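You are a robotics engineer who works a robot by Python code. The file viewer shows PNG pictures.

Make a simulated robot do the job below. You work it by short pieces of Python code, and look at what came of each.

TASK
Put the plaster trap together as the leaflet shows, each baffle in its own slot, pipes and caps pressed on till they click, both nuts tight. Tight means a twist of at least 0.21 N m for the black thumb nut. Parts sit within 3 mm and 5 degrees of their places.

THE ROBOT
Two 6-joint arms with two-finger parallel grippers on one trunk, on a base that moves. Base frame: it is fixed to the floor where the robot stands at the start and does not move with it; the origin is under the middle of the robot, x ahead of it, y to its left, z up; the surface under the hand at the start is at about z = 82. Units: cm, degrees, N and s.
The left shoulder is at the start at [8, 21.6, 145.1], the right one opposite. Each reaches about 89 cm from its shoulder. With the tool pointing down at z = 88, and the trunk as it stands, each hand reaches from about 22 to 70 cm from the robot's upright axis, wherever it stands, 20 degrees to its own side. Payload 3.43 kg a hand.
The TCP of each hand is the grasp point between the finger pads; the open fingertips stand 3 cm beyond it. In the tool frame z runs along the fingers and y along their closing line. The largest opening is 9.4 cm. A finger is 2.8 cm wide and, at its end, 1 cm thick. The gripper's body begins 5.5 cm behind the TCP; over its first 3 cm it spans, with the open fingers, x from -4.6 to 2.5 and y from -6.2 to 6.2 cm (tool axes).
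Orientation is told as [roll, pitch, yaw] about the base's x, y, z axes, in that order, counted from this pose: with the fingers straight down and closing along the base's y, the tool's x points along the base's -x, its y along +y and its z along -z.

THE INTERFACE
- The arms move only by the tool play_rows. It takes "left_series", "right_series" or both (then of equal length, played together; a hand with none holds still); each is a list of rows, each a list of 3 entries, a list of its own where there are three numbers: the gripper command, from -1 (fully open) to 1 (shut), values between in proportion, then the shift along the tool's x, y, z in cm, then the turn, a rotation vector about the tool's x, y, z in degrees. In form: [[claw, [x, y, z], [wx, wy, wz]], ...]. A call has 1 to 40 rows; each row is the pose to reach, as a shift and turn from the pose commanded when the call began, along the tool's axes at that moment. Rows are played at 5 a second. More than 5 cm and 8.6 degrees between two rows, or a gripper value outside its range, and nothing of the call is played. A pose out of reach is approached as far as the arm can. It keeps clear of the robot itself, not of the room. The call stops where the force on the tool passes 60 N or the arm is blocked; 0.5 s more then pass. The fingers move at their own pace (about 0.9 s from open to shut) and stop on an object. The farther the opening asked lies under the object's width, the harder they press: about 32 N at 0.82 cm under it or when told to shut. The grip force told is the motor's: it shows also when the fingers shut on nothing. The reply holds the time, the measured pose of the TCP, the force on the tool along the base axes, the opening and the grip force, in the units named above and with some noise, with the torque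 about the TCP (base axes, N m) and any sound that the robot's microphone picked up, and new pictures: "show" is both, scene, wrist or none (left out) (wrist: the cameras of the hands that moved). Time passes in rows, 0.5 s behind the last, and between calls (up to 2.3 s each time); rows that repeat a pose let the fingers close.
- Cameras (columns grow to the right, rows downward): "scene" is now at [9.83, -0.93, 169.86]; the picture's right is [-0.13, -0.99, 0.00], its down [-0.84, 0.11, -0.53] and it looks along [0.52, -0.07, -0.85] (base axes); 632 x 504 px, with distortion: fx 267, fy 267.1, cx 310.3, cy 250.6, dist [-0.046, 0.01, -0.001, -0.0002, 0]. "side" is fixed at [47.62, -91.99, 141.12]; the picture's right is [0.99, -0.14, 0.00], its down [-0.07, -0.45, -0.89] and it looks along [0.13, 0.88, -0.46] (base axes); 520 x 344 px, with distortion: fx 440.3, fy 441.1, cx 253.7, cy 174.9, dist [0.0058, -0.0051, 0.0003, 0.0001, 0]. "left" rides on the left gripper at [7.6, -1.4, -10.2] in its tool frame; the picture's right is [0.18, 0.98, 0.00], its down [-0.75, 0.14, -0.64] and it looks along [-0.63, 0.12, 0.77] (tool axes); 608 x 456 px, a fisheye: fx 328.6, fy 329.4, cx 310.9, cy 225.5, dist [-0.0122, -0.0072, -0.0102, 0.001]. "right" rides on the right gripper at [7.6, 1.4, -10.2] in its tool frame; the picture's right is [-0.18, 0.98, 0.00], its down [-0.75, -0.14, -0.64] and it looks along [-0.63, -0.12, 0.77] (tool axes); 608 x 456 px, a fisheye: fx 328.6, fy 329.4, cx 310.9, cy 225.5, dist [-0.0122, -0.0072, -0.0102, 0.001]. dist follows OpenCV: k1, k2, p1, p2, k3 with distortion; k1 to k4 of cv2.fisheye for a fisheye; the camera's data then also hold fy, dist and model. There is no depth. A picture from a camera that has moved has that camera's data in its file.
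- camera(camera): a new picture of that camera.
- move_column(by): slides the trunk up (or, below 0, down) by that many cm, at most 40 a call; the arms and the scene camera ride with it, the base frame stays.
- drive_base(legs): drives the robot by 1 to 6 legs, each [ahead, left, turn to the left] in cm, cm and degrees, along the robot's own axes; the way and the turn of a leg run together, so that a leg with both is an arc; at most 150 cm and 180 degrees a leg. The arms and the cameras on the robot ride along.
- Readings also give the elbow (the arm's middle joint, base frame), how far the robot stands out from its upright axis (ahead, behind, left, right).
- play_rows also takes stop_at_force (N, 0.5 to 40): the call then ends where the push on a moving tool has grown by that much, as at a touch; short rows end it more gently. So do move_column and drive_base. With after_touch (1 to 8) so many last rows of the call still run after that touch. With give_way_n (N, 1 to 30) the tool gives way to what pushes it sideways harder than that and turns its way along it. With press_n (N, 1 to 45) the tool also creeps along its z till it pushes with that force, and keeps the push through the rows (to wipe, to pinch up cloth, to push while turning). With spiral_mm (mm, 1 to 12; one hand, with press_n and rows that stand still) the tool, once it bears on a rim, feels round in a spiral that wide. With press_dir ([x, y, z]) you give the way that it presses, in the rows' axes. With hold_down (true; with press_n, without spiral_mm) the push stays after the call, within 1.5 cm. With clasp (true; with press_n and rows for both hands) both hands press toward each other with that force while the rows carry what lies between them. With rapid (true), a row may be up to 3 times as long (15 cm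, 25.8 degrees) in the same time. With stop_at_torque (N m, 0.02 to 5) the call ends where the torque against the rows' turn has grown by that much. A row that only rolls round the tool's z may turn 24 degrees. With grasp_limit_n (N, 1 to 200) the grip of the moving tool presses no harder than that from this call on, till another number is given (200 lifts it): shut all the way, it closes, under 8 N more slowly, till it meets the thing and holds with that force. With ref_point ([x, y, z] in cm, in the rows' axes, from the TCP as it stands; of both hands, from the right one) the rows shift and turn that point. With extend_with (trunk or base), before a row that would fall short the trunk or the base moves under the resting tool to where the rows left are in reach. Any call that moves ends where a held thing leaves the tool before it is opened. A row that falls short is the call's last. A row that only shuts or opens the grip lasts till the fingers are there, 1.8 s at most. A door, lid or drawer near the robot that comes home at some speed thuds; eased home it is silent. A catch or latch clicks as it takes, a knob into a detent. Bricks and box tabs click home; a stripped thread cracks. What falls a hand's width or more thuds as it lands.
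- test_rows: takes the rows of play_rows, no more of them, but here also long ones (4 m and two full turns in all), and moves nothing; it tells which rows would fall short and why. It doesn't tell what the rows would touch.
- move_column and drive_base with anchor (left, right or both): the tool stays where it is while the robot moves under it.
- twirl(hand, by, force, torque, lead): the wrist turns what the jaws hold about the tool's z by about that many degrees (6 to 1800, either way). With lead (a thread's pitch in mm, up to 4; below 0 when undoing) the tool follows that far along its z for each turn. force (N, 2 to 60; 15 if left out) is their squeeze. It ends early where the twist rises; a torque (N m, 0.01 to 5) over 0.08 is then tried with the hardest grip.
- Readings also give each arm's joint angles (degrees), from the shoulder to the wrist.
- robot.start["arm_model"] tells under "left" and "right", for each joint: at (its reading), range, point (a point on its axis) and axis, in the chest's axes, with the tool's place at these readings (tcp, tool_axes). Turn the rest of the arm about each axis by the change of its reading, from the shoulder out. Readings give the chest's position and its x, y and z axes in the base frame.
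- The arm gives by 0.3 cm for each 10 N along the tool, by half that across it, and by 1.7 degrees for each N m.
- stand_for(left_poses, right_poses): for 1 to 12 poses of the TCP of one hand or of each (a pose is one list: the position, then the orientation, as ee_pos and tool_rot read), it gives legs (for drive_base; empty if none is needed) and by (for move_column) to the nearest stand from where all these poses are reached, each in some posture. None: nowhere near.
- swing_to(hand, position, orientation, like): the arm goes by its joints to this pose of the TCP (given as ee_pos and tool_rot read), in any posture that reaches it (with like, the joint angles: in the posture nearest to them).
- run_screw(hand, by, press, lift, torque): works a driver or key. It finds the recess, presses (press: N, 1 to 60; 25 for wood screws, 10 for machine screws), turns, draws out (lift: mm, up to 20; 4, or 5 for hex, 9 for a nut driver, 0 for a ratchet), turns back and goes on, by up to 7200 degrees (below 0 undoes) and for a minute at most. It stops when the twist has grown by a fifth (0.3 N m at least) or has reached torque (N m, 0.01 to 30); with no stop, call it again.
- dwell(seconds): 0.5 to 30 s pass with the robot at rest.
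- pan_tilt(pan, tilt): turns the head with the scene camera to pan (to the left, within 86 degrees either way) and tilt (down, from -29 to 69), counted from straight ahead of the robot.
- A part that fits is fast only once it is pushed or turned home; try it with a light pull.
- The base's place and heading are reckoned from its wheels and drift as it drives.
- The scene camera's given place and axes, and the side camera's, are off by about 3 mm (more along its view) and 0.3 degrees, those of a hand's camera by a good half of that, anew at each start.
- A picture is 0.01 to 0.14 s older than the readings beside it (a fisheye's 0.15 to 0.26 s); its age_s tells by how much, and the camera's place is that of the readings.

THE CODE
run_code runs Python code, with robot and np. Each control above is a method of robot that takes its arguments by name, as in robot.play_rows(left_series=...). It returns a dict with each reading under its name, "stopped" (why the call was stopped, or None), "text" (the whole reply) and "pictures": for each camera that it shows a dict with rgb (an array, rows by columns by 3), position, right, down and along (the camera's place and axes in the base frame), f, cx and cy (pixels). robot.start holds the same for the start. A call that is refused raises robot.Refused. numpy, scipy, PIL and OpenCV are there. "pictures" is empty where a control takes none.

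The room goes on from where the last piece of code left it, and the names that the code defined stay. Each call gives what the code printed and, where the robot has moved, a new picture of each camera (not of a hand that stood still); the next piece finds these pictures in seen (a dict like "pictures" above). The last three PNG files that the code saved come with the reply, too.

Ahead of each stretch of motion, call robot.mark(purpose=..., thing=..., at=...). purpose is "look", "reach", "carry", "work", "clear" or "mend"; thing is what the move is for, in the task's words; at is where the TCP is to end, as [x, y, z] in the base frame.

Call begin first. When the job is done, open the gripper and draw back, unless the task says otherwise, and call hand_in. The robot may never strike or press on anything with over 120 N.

Request:
begin()

```text
The code runs in /workdir/runs/start0.
clock: 0.0
left_ee_pos: [51.31, 13.27, 100.02]
left_tool_rot: [0.0, 0.0, -0.1]
left_ft_force: [-0.2, -0.8, 0.5]
left_wrist_torque: [-0.01, -0.01, 0.02]
left_gripper_width: 9.38
left_gripper_force: 0.0
left_joint angles: [-10.9, 15.7, 0.0, 97.8, 0.0, -113.5, 10.9]
left_elbow: [20.77, 18.95, 110.94]
right_ee_pos: [54.75, -25.16, 99.98]
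right_tool_rot: [-0.1, 0.0, 0.1]
right_ft_force: [0.2, 0.9, 0.0]
right_wrist_torque: [0.0, -0.01, 0.0]
right_gripper_width: 9.38
right_gripper_force: 0.0
right_joint angles: [4.3, 20.1, 0.0, 91.4, 0.0, -111.4, -4.3]
right_elbow: [24.02, -22.81, 112.46]
trunk travel left (down, up): [-78.3, 5.7]
robot x, y, heading: [0.07, -0.05, -0.1]
stands out: [59.3, 33.2, 30.4, 31.3]
chest position: [-0.03, 0.03, 145.13]
chest axes: [[1.0, 0.0, -0.0002], [0.0, 1.0, 0.0], [0.0002, 0.0, 1.0]]
head pan, tilt: [-7.7, 58.3]
at 0 s; pictures: scene, right, left, side
```

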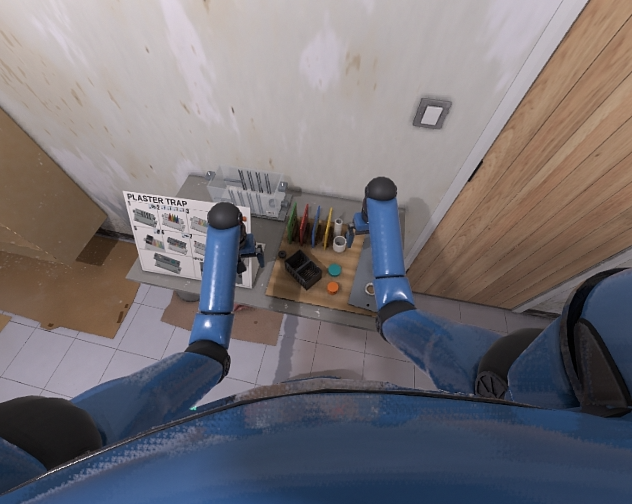

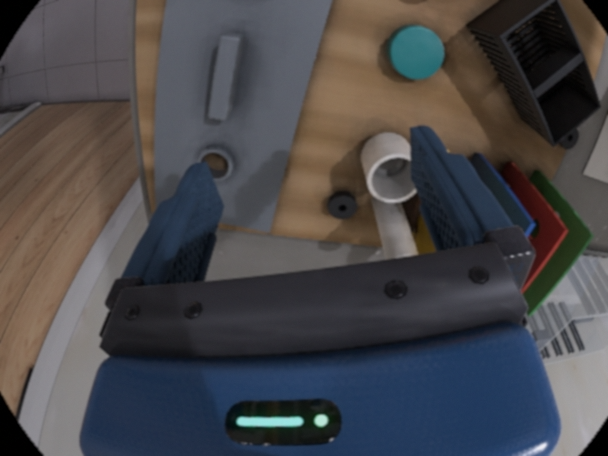

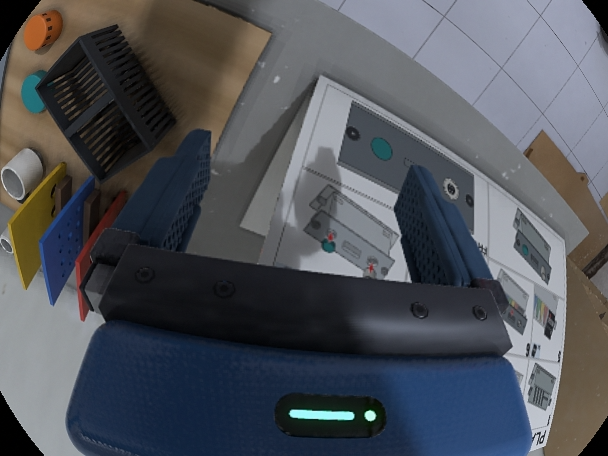

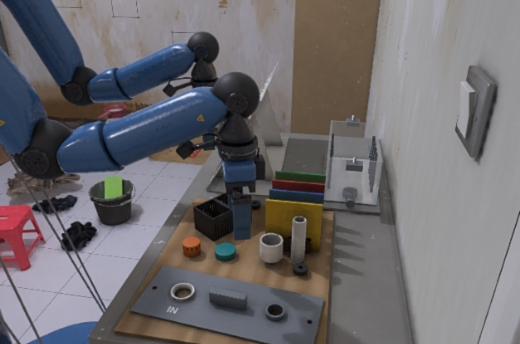

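```python
import cv2, os
from PIL import Image
print(robot.start.keys())
P=robot.start['pictures']
for k,v in P.items():
    print(k,{a:(b if a!='rgb' else b.shape) for a,b in v.items()})
def crop(pic,box,s,name):
    im=pic['rgb'] if isinstance(pic,dict) else pic
    x0,y0,x1,y1=box
    c=cv2.resize(np.ascontiguousarray(im[y0:y1,x0:x1]),None,fx=s,fy=s,interpolation=cv2.INTER_CUBIC)
    Image.fromarray(c).save(name)
crop(P['scene'],(110,150,290,310),6,'a.png')
crop(P['scene'],(240,170,420,330),6,'b.png')
crop(P['side'],(110,100,400,344),4,'c.png')
print(robot.start['arm_model'])
print(os.getcwd(), os.listdir('.'))
```

```text
dict_keys(['stopped', 'text', 'clock', 'left_ee_pos', 'left_tool_rot', 'left_ft_force', 'left_wrist_torque', 'left_gripper_width', 'left_gripper_force', 'left_joint angles', 'left_elbow', 'right_ee_pos', 'right_tool_rot', 'right_ft_force', 'right_wrist_torque', 'right_gripper_width', 'right_gripper_force', 'right_joint angles', 'right_elbow', 'trunk travel left (down, up)', 'robot x, y, heading', 'stands out', 'chest position', 'chest axes', 'head pan, tilt', 'pictures', 'arm_model'])
scene {'position': array([  9.83,  -0.93, 169.86]), 'right': array([-0.1347, -0.9909,  0.    ]), 'down': array([-0.8433,  0.1146, -0.525 ]), 'along': array([ 0.5202, -0.0707, -0.8511]), 'f': 267.0, 'cx': 310.3, 'cy': 250.6, 'fy': 267.1, 'dist': array([-0.046 ,  0.01  , -0.001 , -0.0002,  0.    ]), 'model': 'radial', 'age_s': 0.135, 'rgb': (504, 632, 3)}
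right {'position': array([ 47.08, -23.59, 110.18]), 'right': array([ 1.838e-01,  9.829e-01, -7.000e-04]), 'down': array([ 0.7541, -0.1406,  0.6416]), 'along': array([ 0.6305, -0.1184, -0.767 ]), 'f': 328.6, 'cx': 310.9, 'cy': 225.5, 'fy': 329.4, 'dist': array([-0.0122, -0.0072, -0.0102,  0.001 ]), 'model': 'fisheye', 'age_s': 0.175, 'rgb': (456, 608, 3)}
left {'position': array([ 43.64,  11.94, 110.26]), 'right': array([-0.1846,  0.9828, -0.    ]), 'down': array([0.7535, 0.1415, 0.6421]), 'along': array([ 0.631 ,  0.1185, -0.7666]), 'f': 328.6, 'cx': 310.9, 'cy': 225.5, 'fy': 329.4, 'dist': array([-0.0122, -0.0072, -0.0102,  0.001 ]), 'model': 'fisheye', 'age_s': 0.212, 'rgb': (456, 608, 3)}
side {'position': array([ 47.62, -91.99, 141.12]), 'right': array([ 0.9897, -0.1435,  0.    ]), 'down': array([-0.0658, -0.454 , -0.8886]), 'along': array([ 0.1275,  0.8794, -0.4587]), 'f': 440.3, 'cx': 253.7, 'cy': 174.9, 'fy': 441.1, 'dist': array([ 0.0058, -0.0051,  0.0003,  0.0001,  0.    ]), 'model': 'radial', 'age_s': 0.136, 'rgb': (344, 520, 3)}
{'left': {'at': [-10.88, 15.68, 0.0, 97.84, 0.0, -113.53, 10.88], 'range': [[-107.0, 107.0], [-66.0, 124.0], [0.0, 0.0], [2.0, 147.0], [-164.0, 164.0], [-115.0, 115.0], [-172.0, 172.0]], 'point': [[7.96, 21.57, 10.21], [7.96, 21.57, 0.02], [10.85, 21.01, -10.45], [21.09, 19.04, -33.87], [31.69, 17.01, -33.2], [51.13, 13.27, -24.58], [51.13, 13.27, -31.58]], 'axis': [[-0.0002, 0.0, 1.0], [-0.1887, -0.982, 0.0], [0.0, 0.0, 0.0], [-0.1887, -0.982, 0.0], [-0.9003, 0.173, -0.3993], [-0.1887, -0.982, -0.0001], [-0.0002, 0.0, 1.0]], 'slides': [False, False, False, False, False, False, False], 'tcp': [51.14, 13.27, -45.08], 'tool_axes': [[-1.0, 0.0, -0.0002], [0.0, 1.0, 0.0], [0.0002, 0.0, -1.0]]}, 'right': {'at': [4.33, 20.06, 0.0, 91.38, 0.0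, -111.44, -4.33], 'range': [[-107.0, 107.0], [-66.0, 124.0], [0.0, 0.0], [2.0, 147.0], [-164.0, 164.0], [-115.0, 115.0], [-172.0, 172.0]], 'point': [[7.96, -21.56, 10.21], [7.96, -21.56, 0.02], [11.69, -21.84, -10.19], [23.84, -22.76, -32.75], [34.62, -23.58, -32.48], [54.66, -25.09, -24.58], [54.66, -25.09, -31.58]], 'axis': [[0.0002, 0.0, -1.0], [-0.0755, -0.9971, 0.0], [0.0, 0.0, 0.0], [-0.0755, -0.9971, 0.0], [0.9281, -0.0702, 0.3658], [-0.0755, -0.9971, 0.0001], [0.0002, -0.0001, -1.0]], 'slides': [False, False, False, False, False, False, False], 'tcp': [54.66, -25.1, -45.08], 'tool_axes': [[-1.0, 0.0, -0.0002], [0.0, 1.0, -0.0001], [0.0002, -0.0001, -1.0]]}}
/workdir/runs/start0 ['now.json', '.link', '.new', 'a.png', '.mark', 'c.png', '.shown', 'printed.txt', 'pics', 'b.png']
at 0 s; pictures: a.png, b.png, c.png
```

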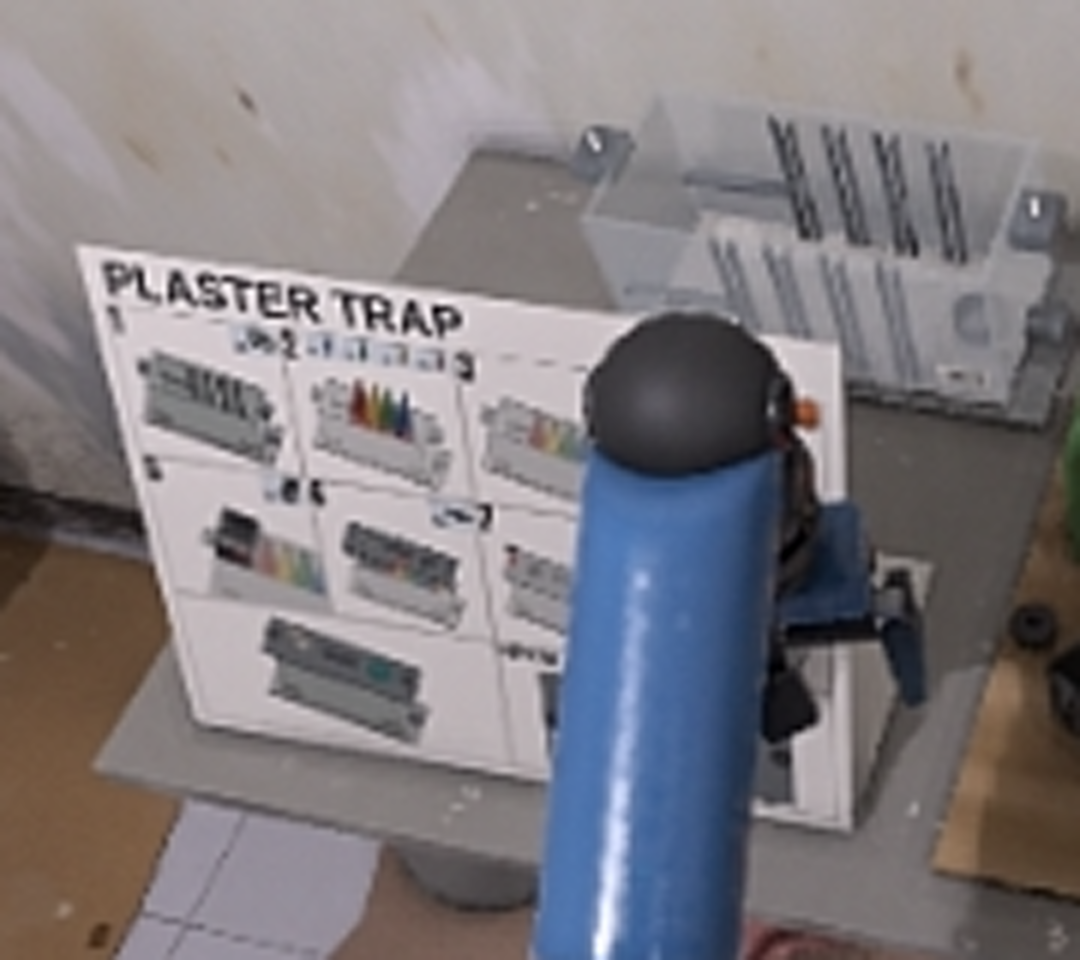

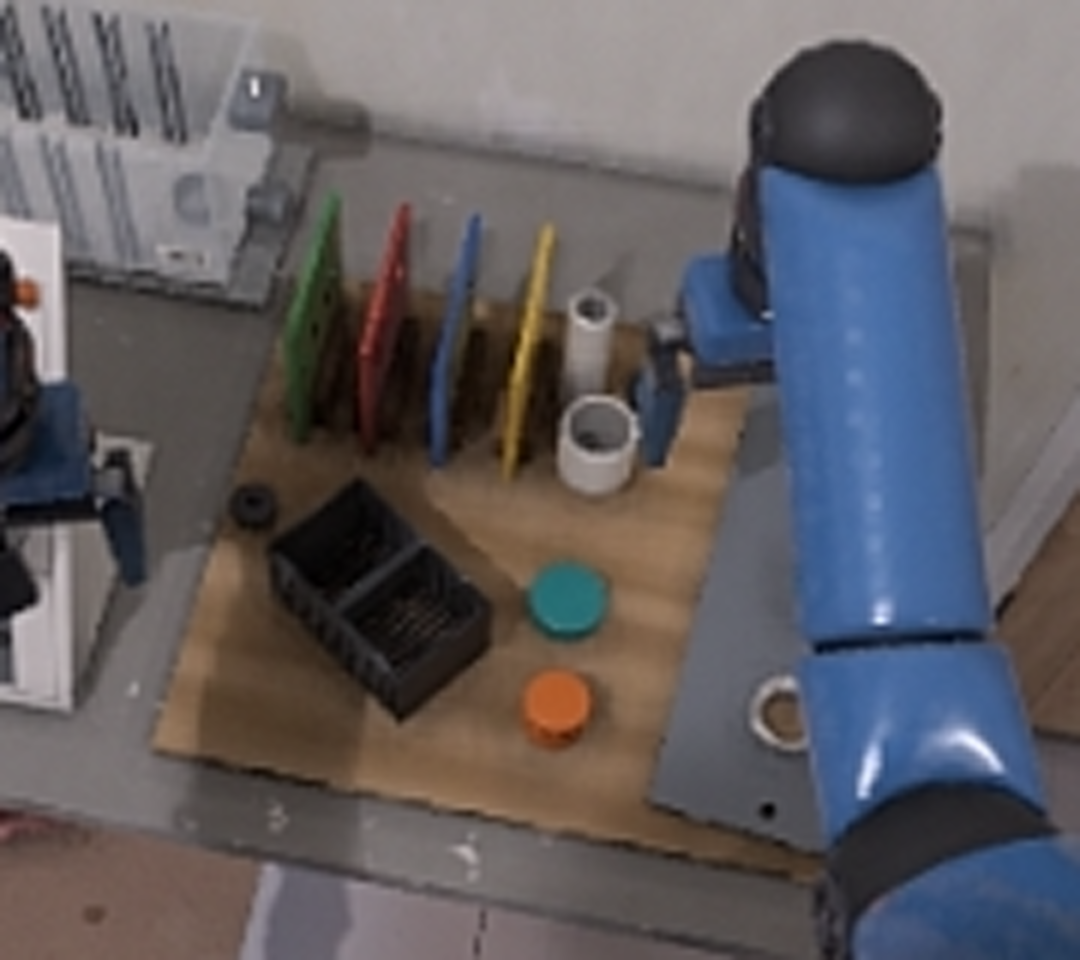

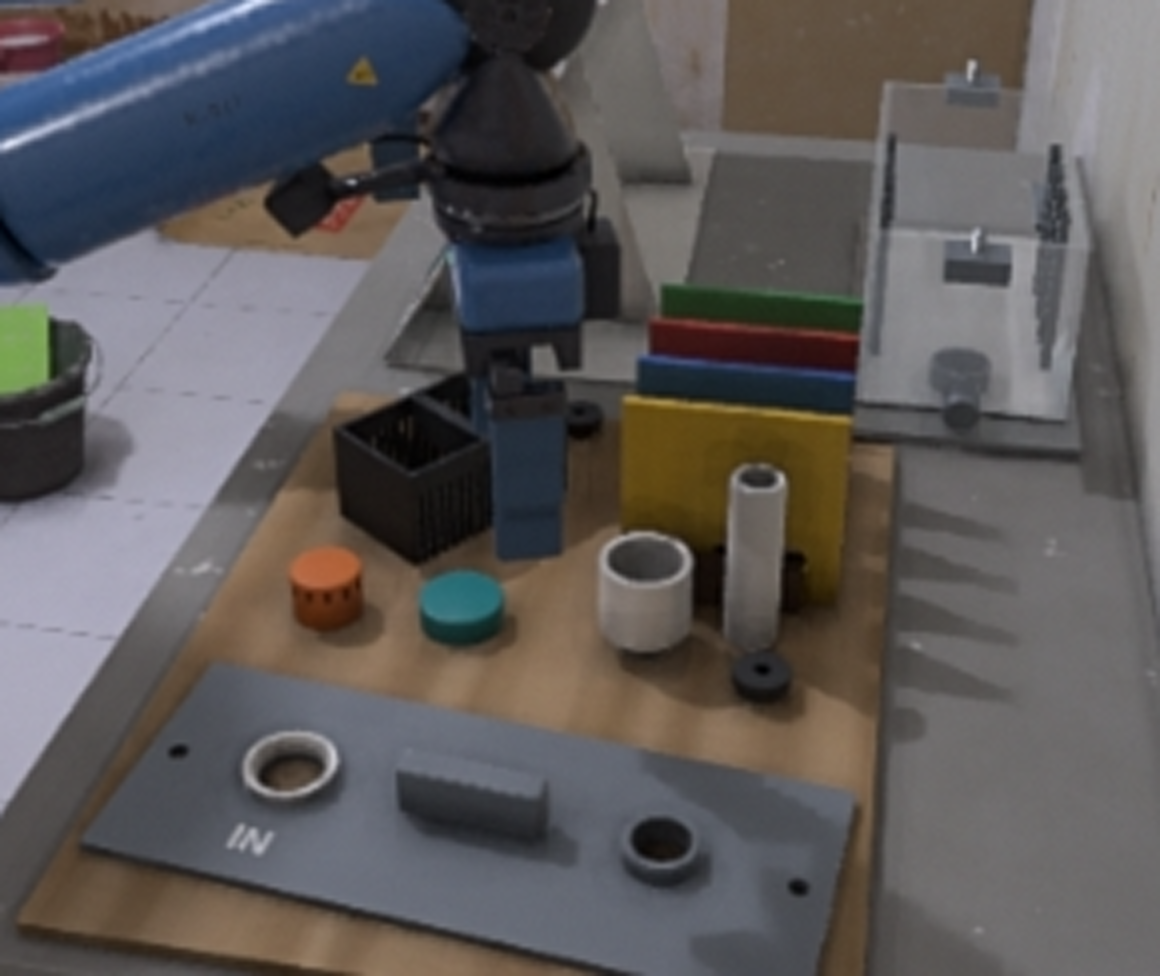

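```python
crop(P['left'],(280,60,608,456),3,'a.png')
crop(P['left'],(0,0,280,330),3,'b.png')
crop(P['right'],(120,0,608,370),2.4,'c.png')
```

```text
at 0 s; pictures: a.png, b.png, c.png
```

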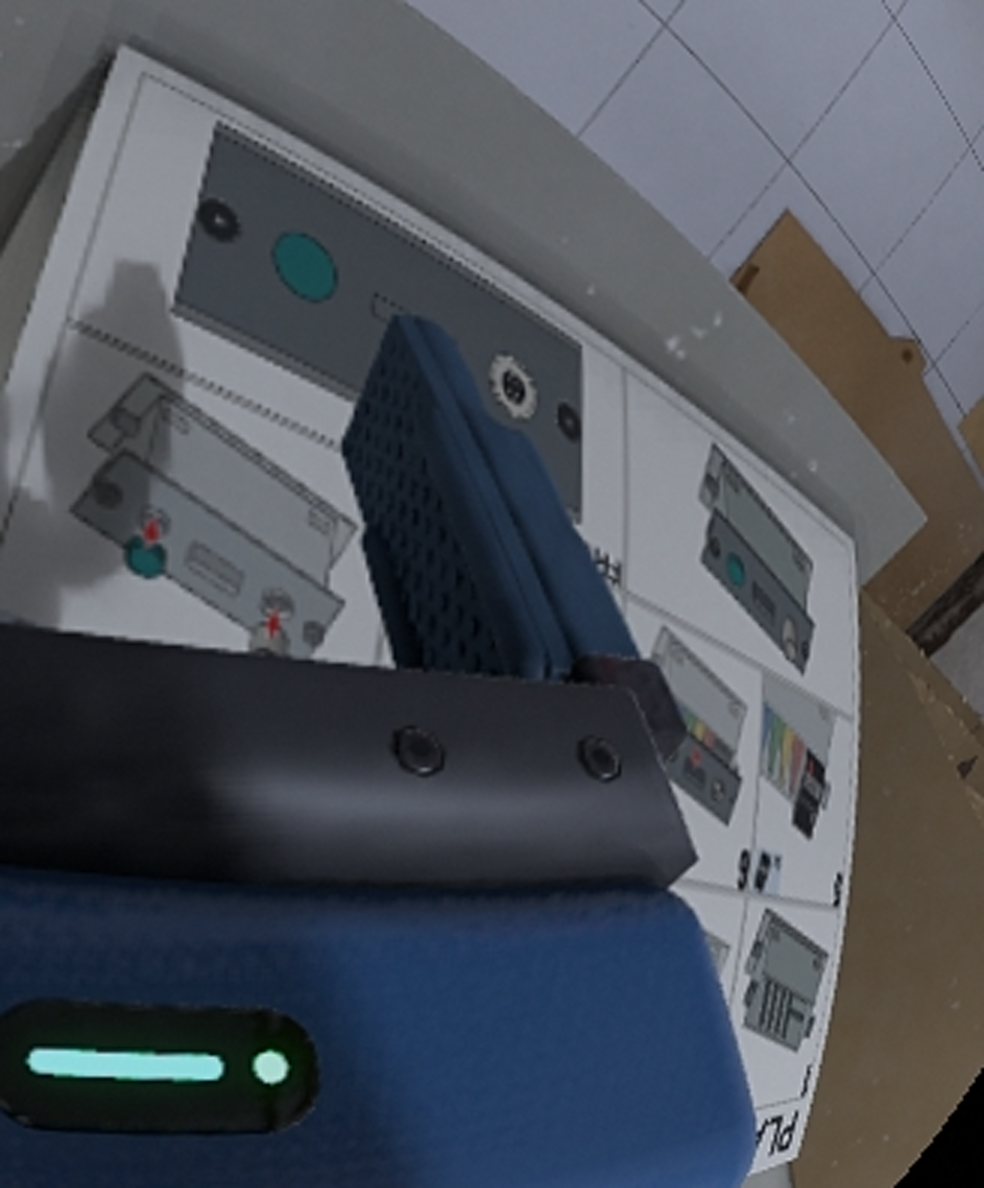

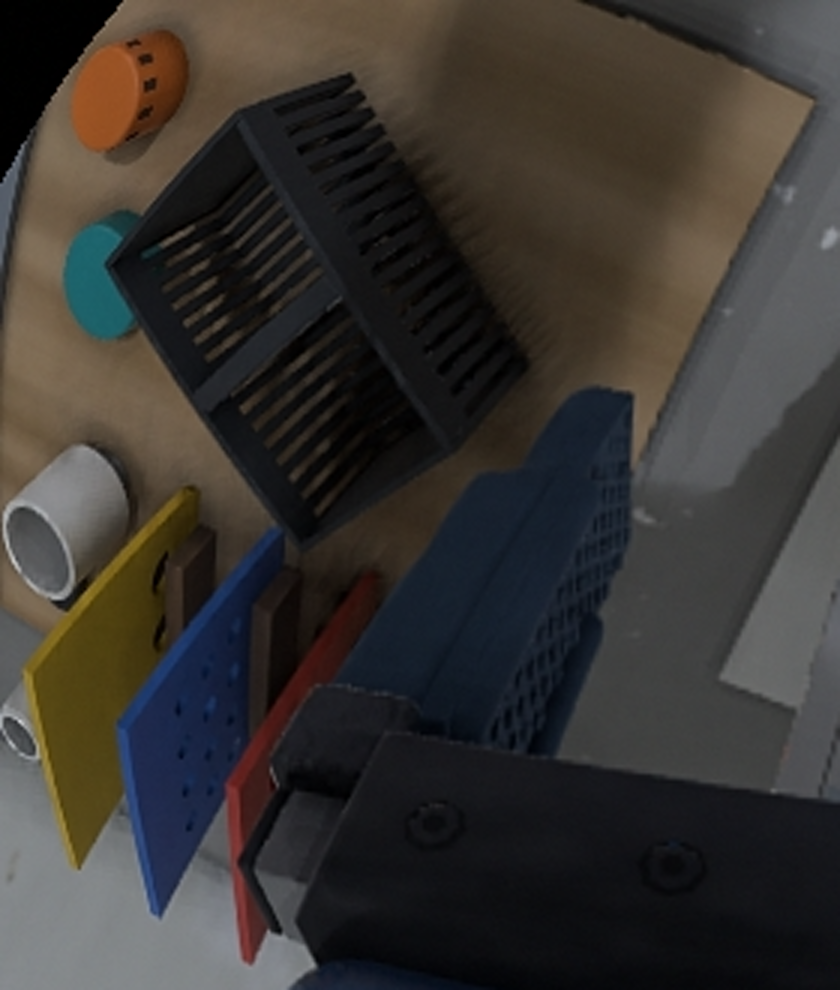

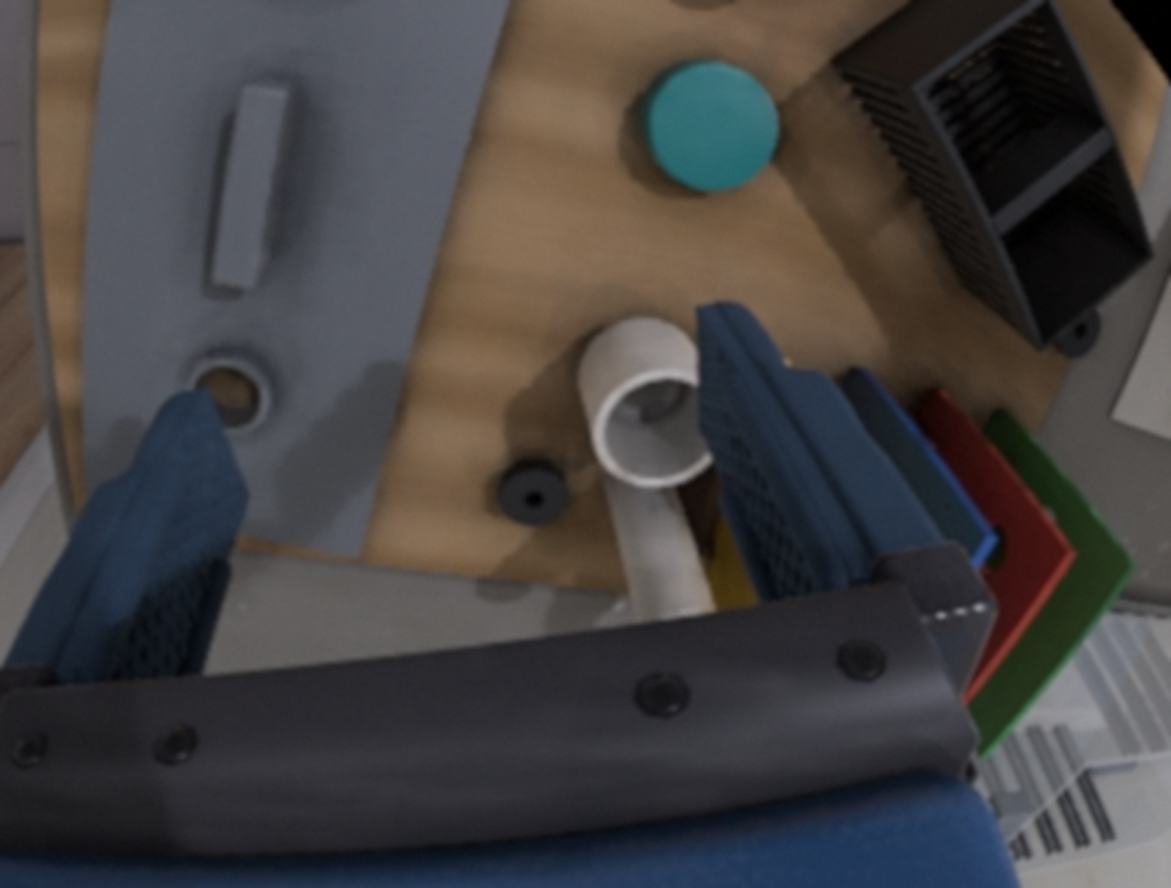

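```python
from scipy.spatial.transform import Rotation as Rot
np.set_printoptions(precision=2,suppress=True,linewidth=150)
def Kof(p): return np.array([[p['f'],0,p['cx']],[0,p['fy'],p['cy']],[0,0,1.]])
def Rof(p): return np.array([p['right'],p['down'],p['along']],float).T
def ray(p,uv):
    uv=np.array(uv,float).reshape(-1,1,2)
    if p['model']=='fisheye': n=cv2.fisheye.undistortPoints(uv,Kof(p),np.array(p['dist'],float))
    else: n=cv2.undistortPoints(uv,Kof(p),np.array(p['dist'],float))
    n=n.reshape(-1,2); d=np.c_[n,np.ones(len(n))]@Rof(p).T
    d/=np.linalg.norm(d,axis=1)[:,None]
    return d if len(d)>1 else d[0]
def proj(p,X):
    X=np.array(X,float).reshape(-1,3); c=(X-p['position'])@Rof(p)
    if p['model']=='fisheye':
        r=np.hypot(c[:,0],c[:,1])+1e-12; th=np.arctan2(r,c[:,2]); k=p['dist']
        td=th*(1+k[0]*th**2+k[1]*th**4+k[2]*th**6+k[3]*th**8)
        u=np.c_[p['f']*td*c[:,0]/r+p['cx'],p['fy']*td*c[:,1]/r+p['cy']]
    else:
        u=cv2.projectPoints(c.reshape(-1,1,3),np.zeros(3),np.zeros(3),Kof(p),np.array(p['dist'],float))[0].reshape(-1,2)
    return u if len(u)>1 else u[0]
def onz(p,uv,z):
    d=ray(p,uv); o=np.array(p['position'])
    if d.ndim==1: return o+d*(z-o[2])/d[2]
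    return o+d*((z-o[2])/d[:,2])[:,None]
def tri(*obs):
    A=np.zeros((3,3));b=np.zeros(3)
    for p,uv in obs:
        d=ray(p,uv);M=np.eye(3)-np.outer(d,d);A+=M;b+=M@p['position']
    X=np.linalg.solve(A,b)
    return X,[float(np.round(np.linalg.norm(proj(p,X)-uv),1)) for p,uv in obs]
def unc(box,s,xy): return (box[0]+(xy[0]+.5)/s-.5, box[1]+(xy[1]+.5)/s-.5)
sA=lambda x,y:unc((110,150),6,(x,y))
sB=lambda x,y:unc((240,170),6,(x,y))
sC=lambda x,y:unc((110,100),4,(x,y))
lA=lambda x,y:unc((280,60),3,(x,y))
lB=lambda x,y:unc((0,0),3,(x,y))
rC=lambda x,y:unc((120,0),2.4,(x,y))
S,D,L,R=P['scene'],P['side'],P['left'],P['right']
print('teal top',tri((S,sB(568,596)),(D,sC(461,595)),(R,rC(714,127))))
print('orange top',tri((S,sB(558,700)),(D,sC(326,567)),(L,lB(106,97))))
print('cup top',tri((S,sB(598,428)),(D,sC(646,558)),(R,rC(660,427)),(L,lB(40,548))))
print('pipe top',tri((S,sB(591,307)),(D,sC(760,477)),(L,lB(18,730))))
print('nut R',tri((D,sC(762,670)),(R,rC(535,497))))
print('nut L',tri((S,sB(254,503)),(D,sC(582,412)),(R,rC(1080,333))))
print('stud L',tri((S,sA(594,137)),(D,sC(972,63))))
print('stud R',tri((S,sA(1041,203)),(D,sC(977,231))))
print('board corner',tri((S,sB(155,748)),(D,sC(337,396)),(L,lB(815,97))))
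print('leaf BR',tri((S,sA(852,830)),(L,lA(122,45))))
print('leaf BL',tri((S,sA(197,722)),(L,lA(853,540))))
print('leaf TL',tri((S,sA(78,246)),(L,lA(797,1158))))
print('yellow near top',tri((S,sB(516,380)),(D,sC(623,399)),(L,lB(28,673))))
print('yellow far top',tri((S,sB(549,226)),(D,sC(851,420)),(L,lB(76,868))))
print('blue near top',tri((S,sB(440,369)),(D,sC(638,357)),(L,lB(123,725))))
print('blue far top',tri((S,sB(476,216)),(D,sC(854,376)),(L,lB(157,915))))
print('red near top',tri((S,sB(365,352)),(D,sC(651,320)),(L,lB(233,785))))
print('red far top',tri((S,sB(405,204)),(D,sC(858,337)),(L,lB(247,962))))
print('green near top',tri((S,sB(290,340)),(D,sC(662,286))))
print('green far top',tri((S,sB(334,194)),(D,sC(861,302))))
```

```text
teal top (array([ 52.69, -15.81,  84.36]), [1.5, 1.1, 4.5])
orange top (array([ 45.79, -13.66,  85.47]), [1.0, 1.7, 0.5])
cup top (array([ 62.03, -19.06,  87.93]), [1.5, 1.1, 5.7, 0.5])
pipe top (array([ 67.68, -19.2 ,  92.62]), [1.6, 0.9, 3.3])
nut R (array([ 66.81, -24.05,  84.14]), [0.5, 1.0])
nut L (array([61.97,  2.53, 83.96]), [1.3, 1.1, 2.6])
stud L (array([95.28, 27.94, 96.77]), [1.3, 1.7])
stud R (array([85.31, -0.78, 96.72]), [0.9, 1.5])
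board corner (array([46.94,  9.47, 82.69]), [1.6, 2.3, 2.0])
leaf BR (array([49.39, 13.92, 85.26]), [0.5, 2.3])
leaf BL (array([63.6 , 55.95, 81.15]), [1.0, 2.4])
leaf TL (array([ 77.99,  50.96, 108.29]), [0.4, 0.8])
yellow near top (array([ 61.81, -13.42,  94.41]), [1.3, 1.9, 0.7])
yellow far top (array([ 72.93, -17.31,  94.41]), [1.3, 1.4, 1.6])
blue near top (array([63.24, -9.2 , 94.38]), [1.2, 1.1, 1.8])
blue far top (array([ 74.3 , -13.02,  94.46]), [1.3, 1.2, 1.8])
red near top (array([64.8 , -5.06, 94.44]), [1.6, 1.5, 2.6])
red far top (array([75.77, -8.84, 94.49]), [1.4, 1.3, 2.1])
green near top (array([66.32, -0.82, 94.51]), [1.4, 2.0])
green far top (array([77.28, -4.52, 94.5 ]), [1.1, 1.8])
at 0 s; pictures: none, as the robot has not moved
```

```python
def avg(cam,n=8):
    ps=[robot.camera(camera=cam)['pictures'][cam] for i in range(n)]
    p=dict(ps[-1]); p['rgb']=np.clip(np.mean([q['rgb'].astype(float) for q in ps],0)+.5,0,255).astype(np.uint8)
    p['position']=np.mean([q['position'] for q in ps],0)
    return p
r=robot.camera(camera='side'); print(r['text']); print(r.keys())
S0=avg('scene');D0=avg('side');L0=avg('left');R0=avg('right')
crop(D0,(0,0,260,344),3,'a.png')
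crop(S0,(60,130,480,430),2.6,'b.png')
crop(D0,(300,100,420,230),8,'c.png')
print(robot.camera(camera='side')['text'])
```

```text
taken
dict_keys(['stopped', 'text', 'taken', 'pictures'])
taken
at 0 s; pictures: a.png, b.png, c.png
```

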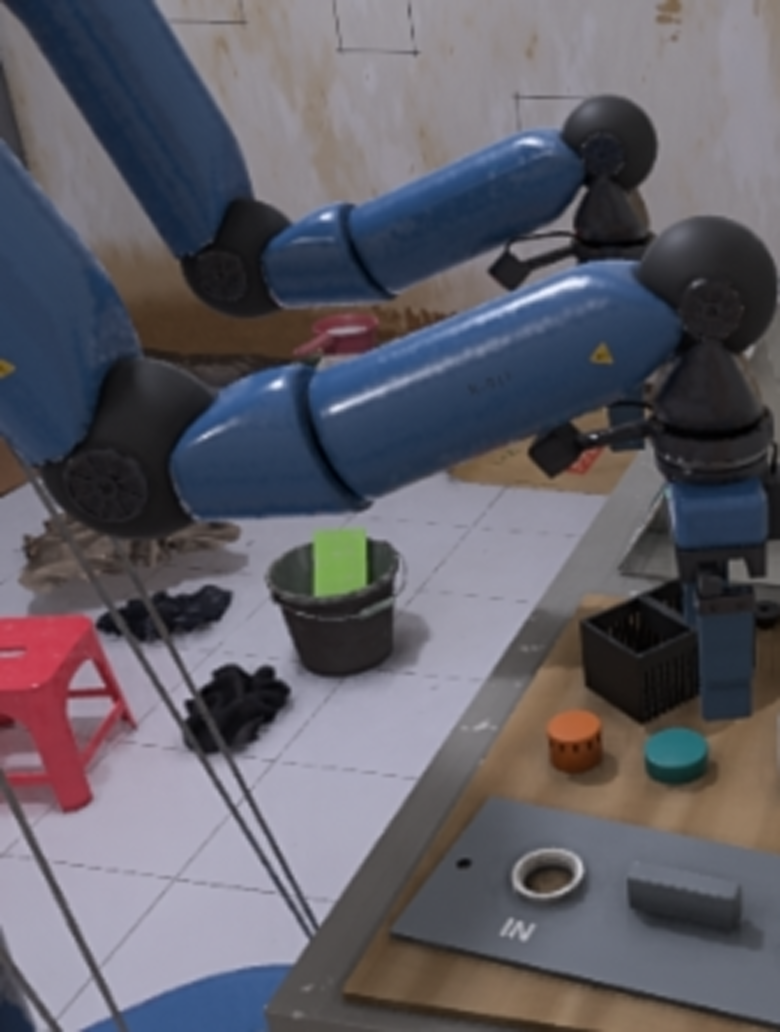

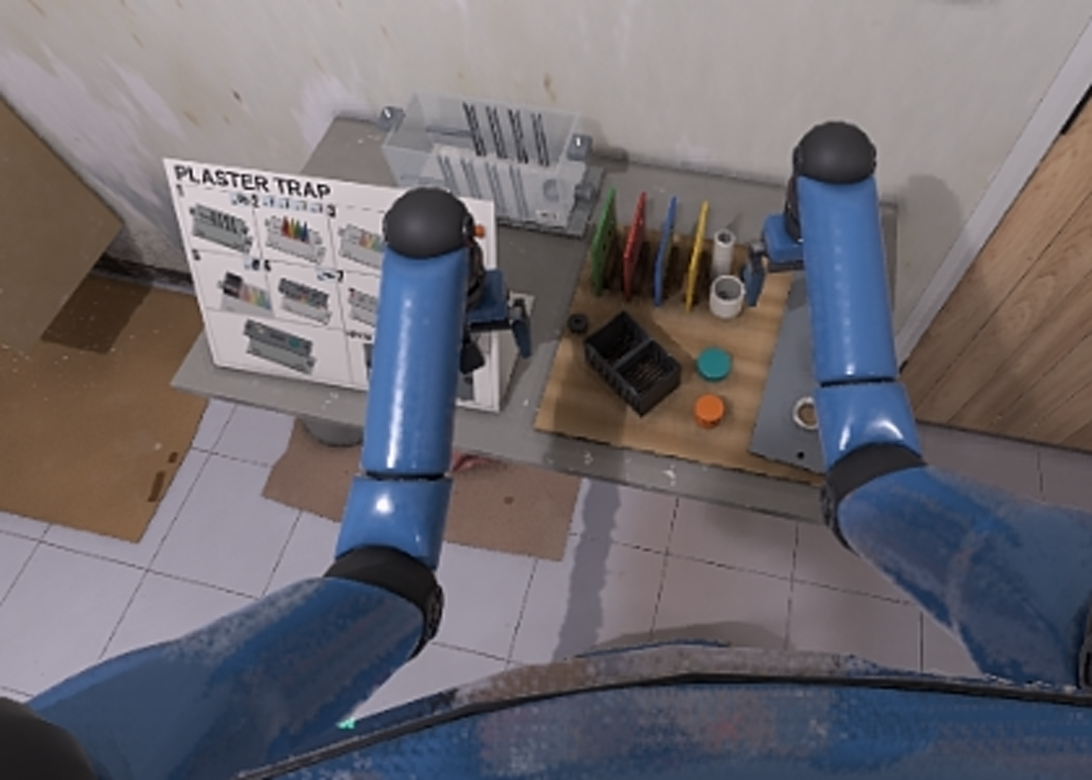

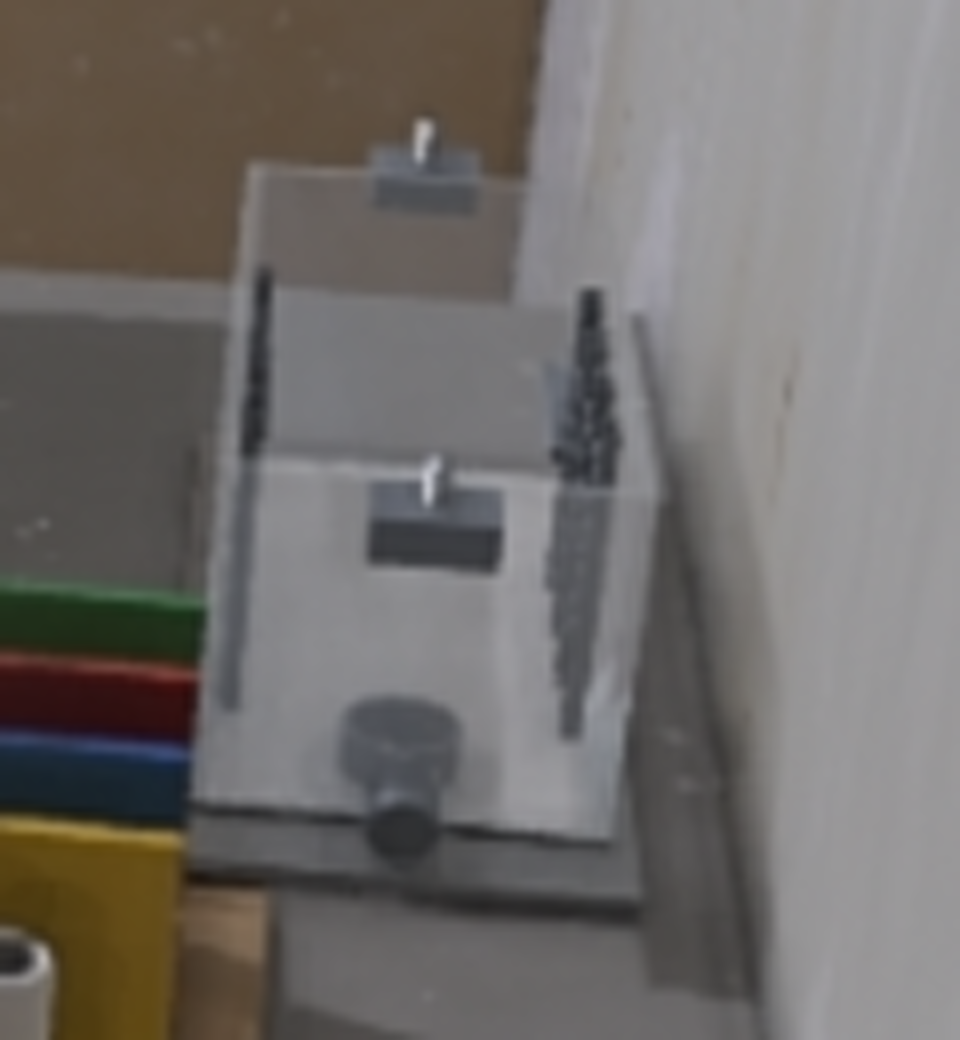

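```python
def onplane(p,uv,n,c):
    d=ray(p,uv);o=np.array(p['position']);n=np.array(n,float)
    return o+d*(c-o@n)/(d@n)
dA=lambda x,y:unc((0,0),3,(x,y))
sD=lambda x,y:unc((60,130),2.6,(x,y))
for q in [(25,465),(180,720),(312,937),(118,548),(316,928),(0,770),(120,1025),(280,965),(150,998)]:
    print(q,[onplane(D,dA(*q),(0,1,0),y) for y in (-10,0,10)])
print('table front-left',onz(S,sD(172,385),82),'front', onz(S,sD(560,474),82),onz(S,sD(820,520),82),'side FR',onz(D,dA(268,1012),82))
print('table back-left',onz(S,sD(335,117),82),'back right',onz(S,sD(898,205),82))
print('bucket?',[onz(S,sD(330,445),z) for z in (0,15,30)],'red',[onz(S,sD(470,470),z) for z in (0,10)])
print('base front', [onz(S,sD(690,642),z) for z in (15,25,35)])
print('mat',onz(S,sD(263,497),0),onz(S,sD(562,561),0))
print('bucket side',onz(D,dA(345,660),0),'stool',onz(D,dA(75,805),0),onz(D,dA(132,725),0),'rag',onz(D,dA(235,720),0))
```

```text
(25, 465) [array([ 12.39, -10.  , 106.16]), array([  8.1,   0. , 101.9]), array([ 3.8 , 10.  , 97.64])]
(180, 720) [array([ 17.87, -10.  ,  85.99]), array([14.24,  0.  , 79.27]), array([10.61, 10.  , 72.55])]
(312, 937) [array([ 23.69, -10.  ,  64.63]), array([20.77,  0.  , 55.3 ]), array([17.85, 10.  , 45.97])]
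(118, 548) [array([ 16.65, -10.  ,  99.89]), array([12.87,  0.  , 94.86]), array([ 9.09, 10.  , 89.83])]
(316, 928) [array([ 24.12, -10.  ,  65.51]), array([21.26,  0.  , 56.29]), array([18.39, 10.  , 47.07])]
(0, 770) [array([  5.17, -10.  ,  83.03]), array([-0.01,  0.  , 75.94]), array([-5.19, 10.  , 68.85])]
(120, 1025) [array([  7.82, -10.  ,  57.52]), array([ 2.97,  0.  , 47.32]), array([-1.88, 10.  , 37.13])]
(280, 965) [array([ 20.85, -10.  ,  62.06]), array([17.58,  0.  , 52.42]), array([14.31, 10.  , 42.78])]
(150, 998) [array([ 10.61, -10.  ,  60.05]), array([ 6.1 ,  0.  , 50.16]), array([ 1.58, 10.  , 40.27])]
table front-left [60.96 61.16 82.  ] front [40.86  6.93 82.  ] [ 30.37 -25.23  82.  ] side FR [ 27.55 -34.25  82.  ]
table back-left [113.3   43.44  82.  ] back right [ 79.12 -51.61  82.  ]
bucket? [array([85.31, 73.25,  0.  ]), array([78.64, 66.7 , 15.  ]), array([71.98, 60.15, 30.  ])] red [array([73.86, 36.88,  0.  ]), array([70.09, 34.65, 10.  ])]
base front [array([ 25.31, -10.98,  15.  ]), array([ 24.31, -10.33,  25.  ]), array([23.31, -9.68, 35.  ])]
mat [73.36 88.84  0.  ] [48.4  15.27  0.  ]
bucket side [ -1.63 133.95   0.  ] stool [-39.89  95.53   0.  ] [-36.72 117.56   0.  ] rag [-18.69 116.46   0.  ]
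at 0 s; pictures: none, as the robot has not moved
```

```python
from scipy.optimize import least_squares
AM=robot.start['arm_model']
R0m=np.diag([-1.,1,-1])
def rpy2R(r): return Rot.from_euler('xyz',r,degrees=True).as_matrix()@R0m
def R2rpy(Rm): return Rot.from_matrix(Rm@R0m).as_euler('xyz',degrees=True)
def Rz(a): return Rot.from_euler('z',a,degrees=True).as_matrix()
def rotax(a,t):
    a=np.array(a,float);n=np.linalg.norm(a)
    if n<1e-6: return np.eye(3)
    a=a/n;K=np.array([[0,-a[2],a[1]],[a[2],0,-a[0]],[-a[1],a[0],0]])
    return np.eye(3)+np.sin(t)*K+(1-np.cos(t))*K@K
def fk(q,h='left'):
    m=AM[h];Rm=np.eye(3);t=np.zeros(3);pts=[]
    for i in range(7):
        p=np.array(m['point'][i]);pts.append(Rm@p+t)
        Ri=rotax(m['axis'][i],np.radians(q[i]-m['at'][i]))
        t=Rm@(p-Ri@p)+t;Rm=Rm@Ri
    return Rm@np.array(m['tcp'])+t, Rm@np.array(m['tool_axes']).T, np.array(pts)
IDX=[0,1,3,4,5,6]
def ik(p,Rm,q0=None,h='left'):
    q0=np.array(AM[h]['at'] if q0 is None else q0,float)
    def f(x):
        q=q0.copy();q[IDX]=x;a,b,_=fk(q,h)
        return np.r_[a-p,20*Rot.from_matrix(b@Rm.T).as_rotvec()]
    s=least_squares(f,q0[IDX],method='lm',xtol=1e-6)
    q=q0.copy();q[IDX]=s.x
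    return q,np.linalg.norm(s.fun)
TA=-19.2
def T2B(p): return Rz(TA)@np.array(p,float)
def B2T(p): return np.array(p,float)@Rz(TA)
for n,p in dict(TL=[77.99,50.96,108.29],BL=[63.6,55.95,81.15],studL=[95.28,27.94,96.77],studR=[85.31,-.78,96.72],edge=[40.86,6.93,82],edge2=[27.55,-34.25,82]).items(): print(n,B2T(p))
print('TR',B2T(onz(S,sA(838,343),108.3)),'BR',B2T(onz(S,sA(852,830),82.5)),B2T(onz(L,lA(122,45),82.5)), 'BL',B2T(onz(S,sA(197,722),82.5)))
# fast planar model for tool-down poses
m=AM['left'];pt=np.array(m['point'])
def planar(hd,dz):
    a=np.linalg.norm(pt[3]-pt[1]);b=np.linalg.norm(pt[5]-pt[3]);d=np.hypot(hd,dz)
    if d>a+b-0.01: return None
    al=np.arccos((a*a+d*d-b*b)/(2*a*d));th=np.arctan2(dz,hd)-al
    e=np.array([a*np.cos(th),a*np.sin(th)]);w=np.array([hd,dz]);f=(w-e)/b
    mid=e+f*10.5+np.array([f[1],-f[0]])*2.5
    return e,mid,w,np.degrees(np.arctan2(f[1],f[0])),a+b-d
LEAF=np.array([[57,v,108.3] for v in np.arange(29,74,1.)])
def evalstand(u,v,hdg,zs,targets):
    sh=np.array([u,v,0])+Rz(hdg)@np.array([7.96,21.57,0]);sh[2]=zs;out=[]
    for t in targets:
        w=np.array(t,float)+[0,0,20.5];hv=(w-sh)[:2];hd=np.linalg.norm(hv);hv/=hd
        r=planar(hd,w[2]-zs)
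        if r is None: out.append((-1,-9,0));continue
        e,mid,ww,sl,mg=r
        P2=np.array([e,(e+mid)/2,mid]+[mid+(ww-mid)*k for k in (.2,.4,.6,.8,1)]);rad=np.array([4.8,4.5,4.2,4.1,3.9,3.6,3.3,3.6])
        P3=np.c_[sh[0]+P2[:,0]*hv[0],sh[1]+P2[:,0]*hv[1],zs+P2[:,1]]
        cl=(np.linalg.norm(P3[:,None]-LEAF[None],axis=2)-rad[:,None]).min()
        out.append((mg,cl,-(96.6+sl)))
    return np.array(out)
TG=dict(bafY=(68.7,7.5,95.5),bafG=(68.7,20.8,95.5),bafGup=(68.7,20.8,112),ins1up=(81,46,112),ins1=(81,46,95.5),ins4=(81,36,95.5),pipe=(70,4,92),pipeIn=(81,31.5,93),org=(47.7,2,86),orgup=(50,5,100),bask=(51,15,89),baskup=(55,15,106),baskIn=(81,52,96),lid=(58,-9.5,86),lidIn=(81,42,99),nutR=(71,-1,86),nutL=(57.7,22.6,86),nutLin=(81,57.5,99),cup=(65,2,87))
best=[]
for hdg in (0,-10,-20,-30,-40,-50):
  for u in (13,15,17):
    for v in range(0,36,3):
      for zs in (139,142,145.1,148,150.5):
        o=evalstand(u,v,hdg,zs,list(TG.values()))
        best.append((min(o[:,0].min()*2,o[:,1].min()),o[:,0].min(),o[:,1].min(),o[:,2].min(),hdg,u,v,zs))
best.sort(reverse=True)
for b in best[:15]: print(np.array(b))
```

```text
TL [ 56.89  73.77 108.29]
BL [41.66 73.75 81.15]
studL [80.79 57.72 96.77]
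studR [80.82 27.32 96.72]
edge [36.31 19.98 82.  ]
edge2 [ 37.28 -23.28  82.  ]
TR [ 58.39  31.09 108.3 ] BR [43.  30.4 82.5] [42.73 29.66 82.5 ] BL [41.56 72.91 82.5 ]
[   3.09    1.96    3.09 -131.32  -50.     17.      9.    150.5 ]
[   3.05    1.75    3.05 -128.03  -30.     13.     12.    150.5 ]
[   2.57    1.29    2.93 -127.7   -30.     13.     15.    150.5 ]
[   2.55    2.57    2.55 -128.67  -20.     17.      9.    150.5 ]
[   2.54    1.65    2.54 -130.28  -40.     15.      9.    150.5 ]
[   2.53    1.61    2.53 -130.17  -30.     17.      6.    150.5 ]
[   2.52    1.26    3.09 -130.9   -40.     17.      6.    150.5 ]
[   2.5     1.78    2.5  -129.25  -30.     15.      9.    150.5 ]
[   2.45    1.84    2.45 -129.39  -40.     13.     12.    150.5 ]
[   2.44    2.06    2.44 -128.37  -20.     17.     12.    150.5 ]
[   2.42    2.43    2.42 -130.85  -50.     15.     12.    150.5 ]
[   2.39    1.2     2.48 -130.11  -20.     13.     12.    148.  ]
[   2.39    1.77    2.39 -135.68  -50.     15.      9.    148.  ]
[   2.35    1.18    3.09 -136.23  -50.     17.      6.    148.  ]
[   2.23    3.25    2.23 -129.07  -30.     15.     12.    150.5 ]
at 0 s; pictures: none, as the robot has not moved
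```

```python
LEAF=np.array([[57+ (73.8-v)/43*1.0,v,108.3] for v in np.arange(30,74,1.)])
TG=dict(bafY=(68.7,7.5,95.5),bafG=(68.7,20.8,95.5),bafGup=(81,20.8,111),ins1up=(81,46,109),ins4up=(81,36,109),ins1=(81,46,95.8),ins4=(81,36,95.8),pipe=(70,4,93),pipeUp=(81,31.5,109),pipeIn=(81,31.5,94.5),org=(47.7,2,86),bask=(51,15,90.5),baskup=(70,20,106),baskIn=(81,52,96.5),lid=(58,-9.5,86.5),lidIn=(81,42,99.5),nutR=(71,-1,86),nutL=(57.7,22.6,86),nutLin=(81,57.5,99.3),nutRin=(81,27.3,99.3),cup=(65,2,88))
for st in [(13,12,-30,150.5),(15,9,-30,150.5),(15,12,-10,150.5),(15,15,0,148),(15,6,-30,148)]:
    o=evalstand(*st,list(TG.values()));print(st)
    for k,x in zip(TG,o): print('   ',k,x)
```

```text
(13, 12, -30, 150.5)
    bafY [ 13.59  11.95 -97.22]
    bafG [ 16.72   5.5  -99.  ]
    bafGup [  14.29    9.88 -116.75]
    ins1up [  10.56    9.31 -110.02]
    ins4up [  13.09    8.04 -113.14]
    ins1 [  4.57   5.49 -86.76]
    ins4 [  6.85   3.76 -90.58]
    pipe [  9.83  13.12 -90.86]
    pipeUp [  13.66    7.82 -113.79]
    pipeIn [  6.63   3.11 -88.8 ]
    org [ 15.15  20.29 -82.88]
    bask [ 22.47  13.18 -89.38]
    baskup [  21.85    8.68 -116.85]
    baskIn [  2.87   7.6  -83.67]
    lid [  5.56  20.7  -77.72]
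    lidIn [  7.6    5.66 -95.75]
    nutR [  2.61  15.83 -71.59]
    nutL [ 16.6    4.02 -82.56]
    nutLin [  1.89  10.6  -83.55]
    nutRin [  9.45   4.92 -97.97]
    cup [  8.8   14.65 -83.36]
(15, 9, -30, 150.5)
    bafY [ 15.96  12.71 -98.65]
    bafG [ 18.44   6.18 -99.63]
    bafGup [  16.4     9.72 -118.99]
    ins1up [  11.19    8.92 -110.84]
    ins4up [  14.3     7.38 -114.48]
    ins1 [  5.14   5.29 -87.82]
    ins4 [  7.94   3.3  -92.08]
    pipe [ 12.28  13.71 -92.92]
    pipeUp [  15.14    7.3  -115.36]
    pipeIn [  7.94   2.75 -90.57]
    org [ 17.09  20.33 -82.37]
    bask [ 24.    13.18 -87.84]
    baskup [  23.88    9.23 -117.89]
    baskIn [  3.15   7.57 -84.38]
    lid [  8.1   20.32 -80.67]
    lidIn [  8.4    5.39 -96.86]
    nutR [  5.04  15.66 -76.32]
    nutL [ 17.77   4.02 -82.02]
    nutLin [  1.92  10.82 -83.64]
    nutRin [ 11.04   4.88 -99.76]
    cup [ 11.13  15.26 -85.11]
(15, 12, -10, 150.5)
    bafY [  8.76  11.45 -92.74]
    bafG [ 12.85   4.85 -96.68]
    bafGup [   9.71   11.55 -110.93]
    ins1up [   8.38   10.83 -106.9 ]
    ins4up [   9.93    9.92 -109.16]
    ins1 [  2.59   7.   -82.21]
    ins4 [  4.     5.58 -85.6 ]
    pipe [  4.92  13.06 -84.36]
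    pipeUp [  10.07    9.85 -109.36]
    pipeIn [  3.43   5.27 -82.97]
    org [ 11.19  20.5  -82.1 ]
    bask [ 19.    13.18 -90.98]
    baskup [  17.4     8.57 -113.77]
    baskIn [  1.4    9.06 -79.02]
    lid [  0.65  23.25 -65.11]
    lidIn [  5.2    6.96 -91.84]
    nutR [-1. -9.  0.]
    nutL [ 13.72   4.02 -82.86]
    nutLin [  0.87  11.85 -79.31]
    nutRin [  5.76   6.43 -92.63]
    cup [  4.13  14.37 -77.21]
(15, 15, 0, 148)
    bafY [  5.46  11.   -90.74]
    bafG [ 10.39   4.05 -97.54]
    bafGup [   6.03   12.83 -107.25]
    ins1up [   6.76   10.99 -106.68]
    ins4up [   7.48   10.49 -107.95]
    ins1 [  1.6    7.18 -81.54]
    ins4 [  2.27   6.26 -83.77]
    pipe [  1.59  13.47 -78.74]
    pipeUp [   7.27   10.65 -107.59]
    pipeIn [  1.44   6.53 -79.67]
    org [  8.99  20.59 -84.21]
    bask [ 17.21  13.05 -95.3 ]
    baskup [  14.09    7.91 -113.68]
    baskIn [  0.82   9.02 -78.76]
    lid [-1. -9.  0.]
    lidIn [  3.73   7.13 -91.29]
    nutR [-1. -9.  0.]
    nutL [ 12.51   4.02 -86.59]
    nutLin [  0.56  11.46 -79.9 ]
    nutRin [  3.21   7.47 -89.82]
    cup [  1.15  14.52 -71.87]
(15, 6, -30, 148)
    bafY [  18.44   13.75 -103.47]
    bafG [  20.22    6.56 -104.1 ]
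    bafGup [  17.34    9.3  -122.91]
    ins1up [  10.81    7.98 -112.99]
    ins4up [  14.44    6.11 -117.49]
    ins1 [  5.31   4.45 -90.79]
    ins4 [  8.62   2.13 -95.8 ]
    pipe [ 14.9   14.76 -98.07]
    pipeUp [  15.54    6.21 -118.69]
    pipeIn [  8.9    1.99 -94.66]
    org [ 20.47  21.56 -86.08]
    bask [ 26.72  13.18 -91.51]
    baskup [  25.32    9.07 -122.4 ]
    baskIn [  3.01   7.02 -86.56]
    lid [ 11.53  20.96 -86.81]
    lidIn [  8.63   4.51 -99.91]
    nutR [  7.89  16.33 -83.13]
    nutL [ 19.9    4.02 -86.46]
    nutLin [  1.44  10.79 -84.26]
    nutRin [  12.07    4.5  -103.78]
    cup [ 14.04  16.6  -90.32]
at 0 s; pictures: none, as the robot has not moved
```

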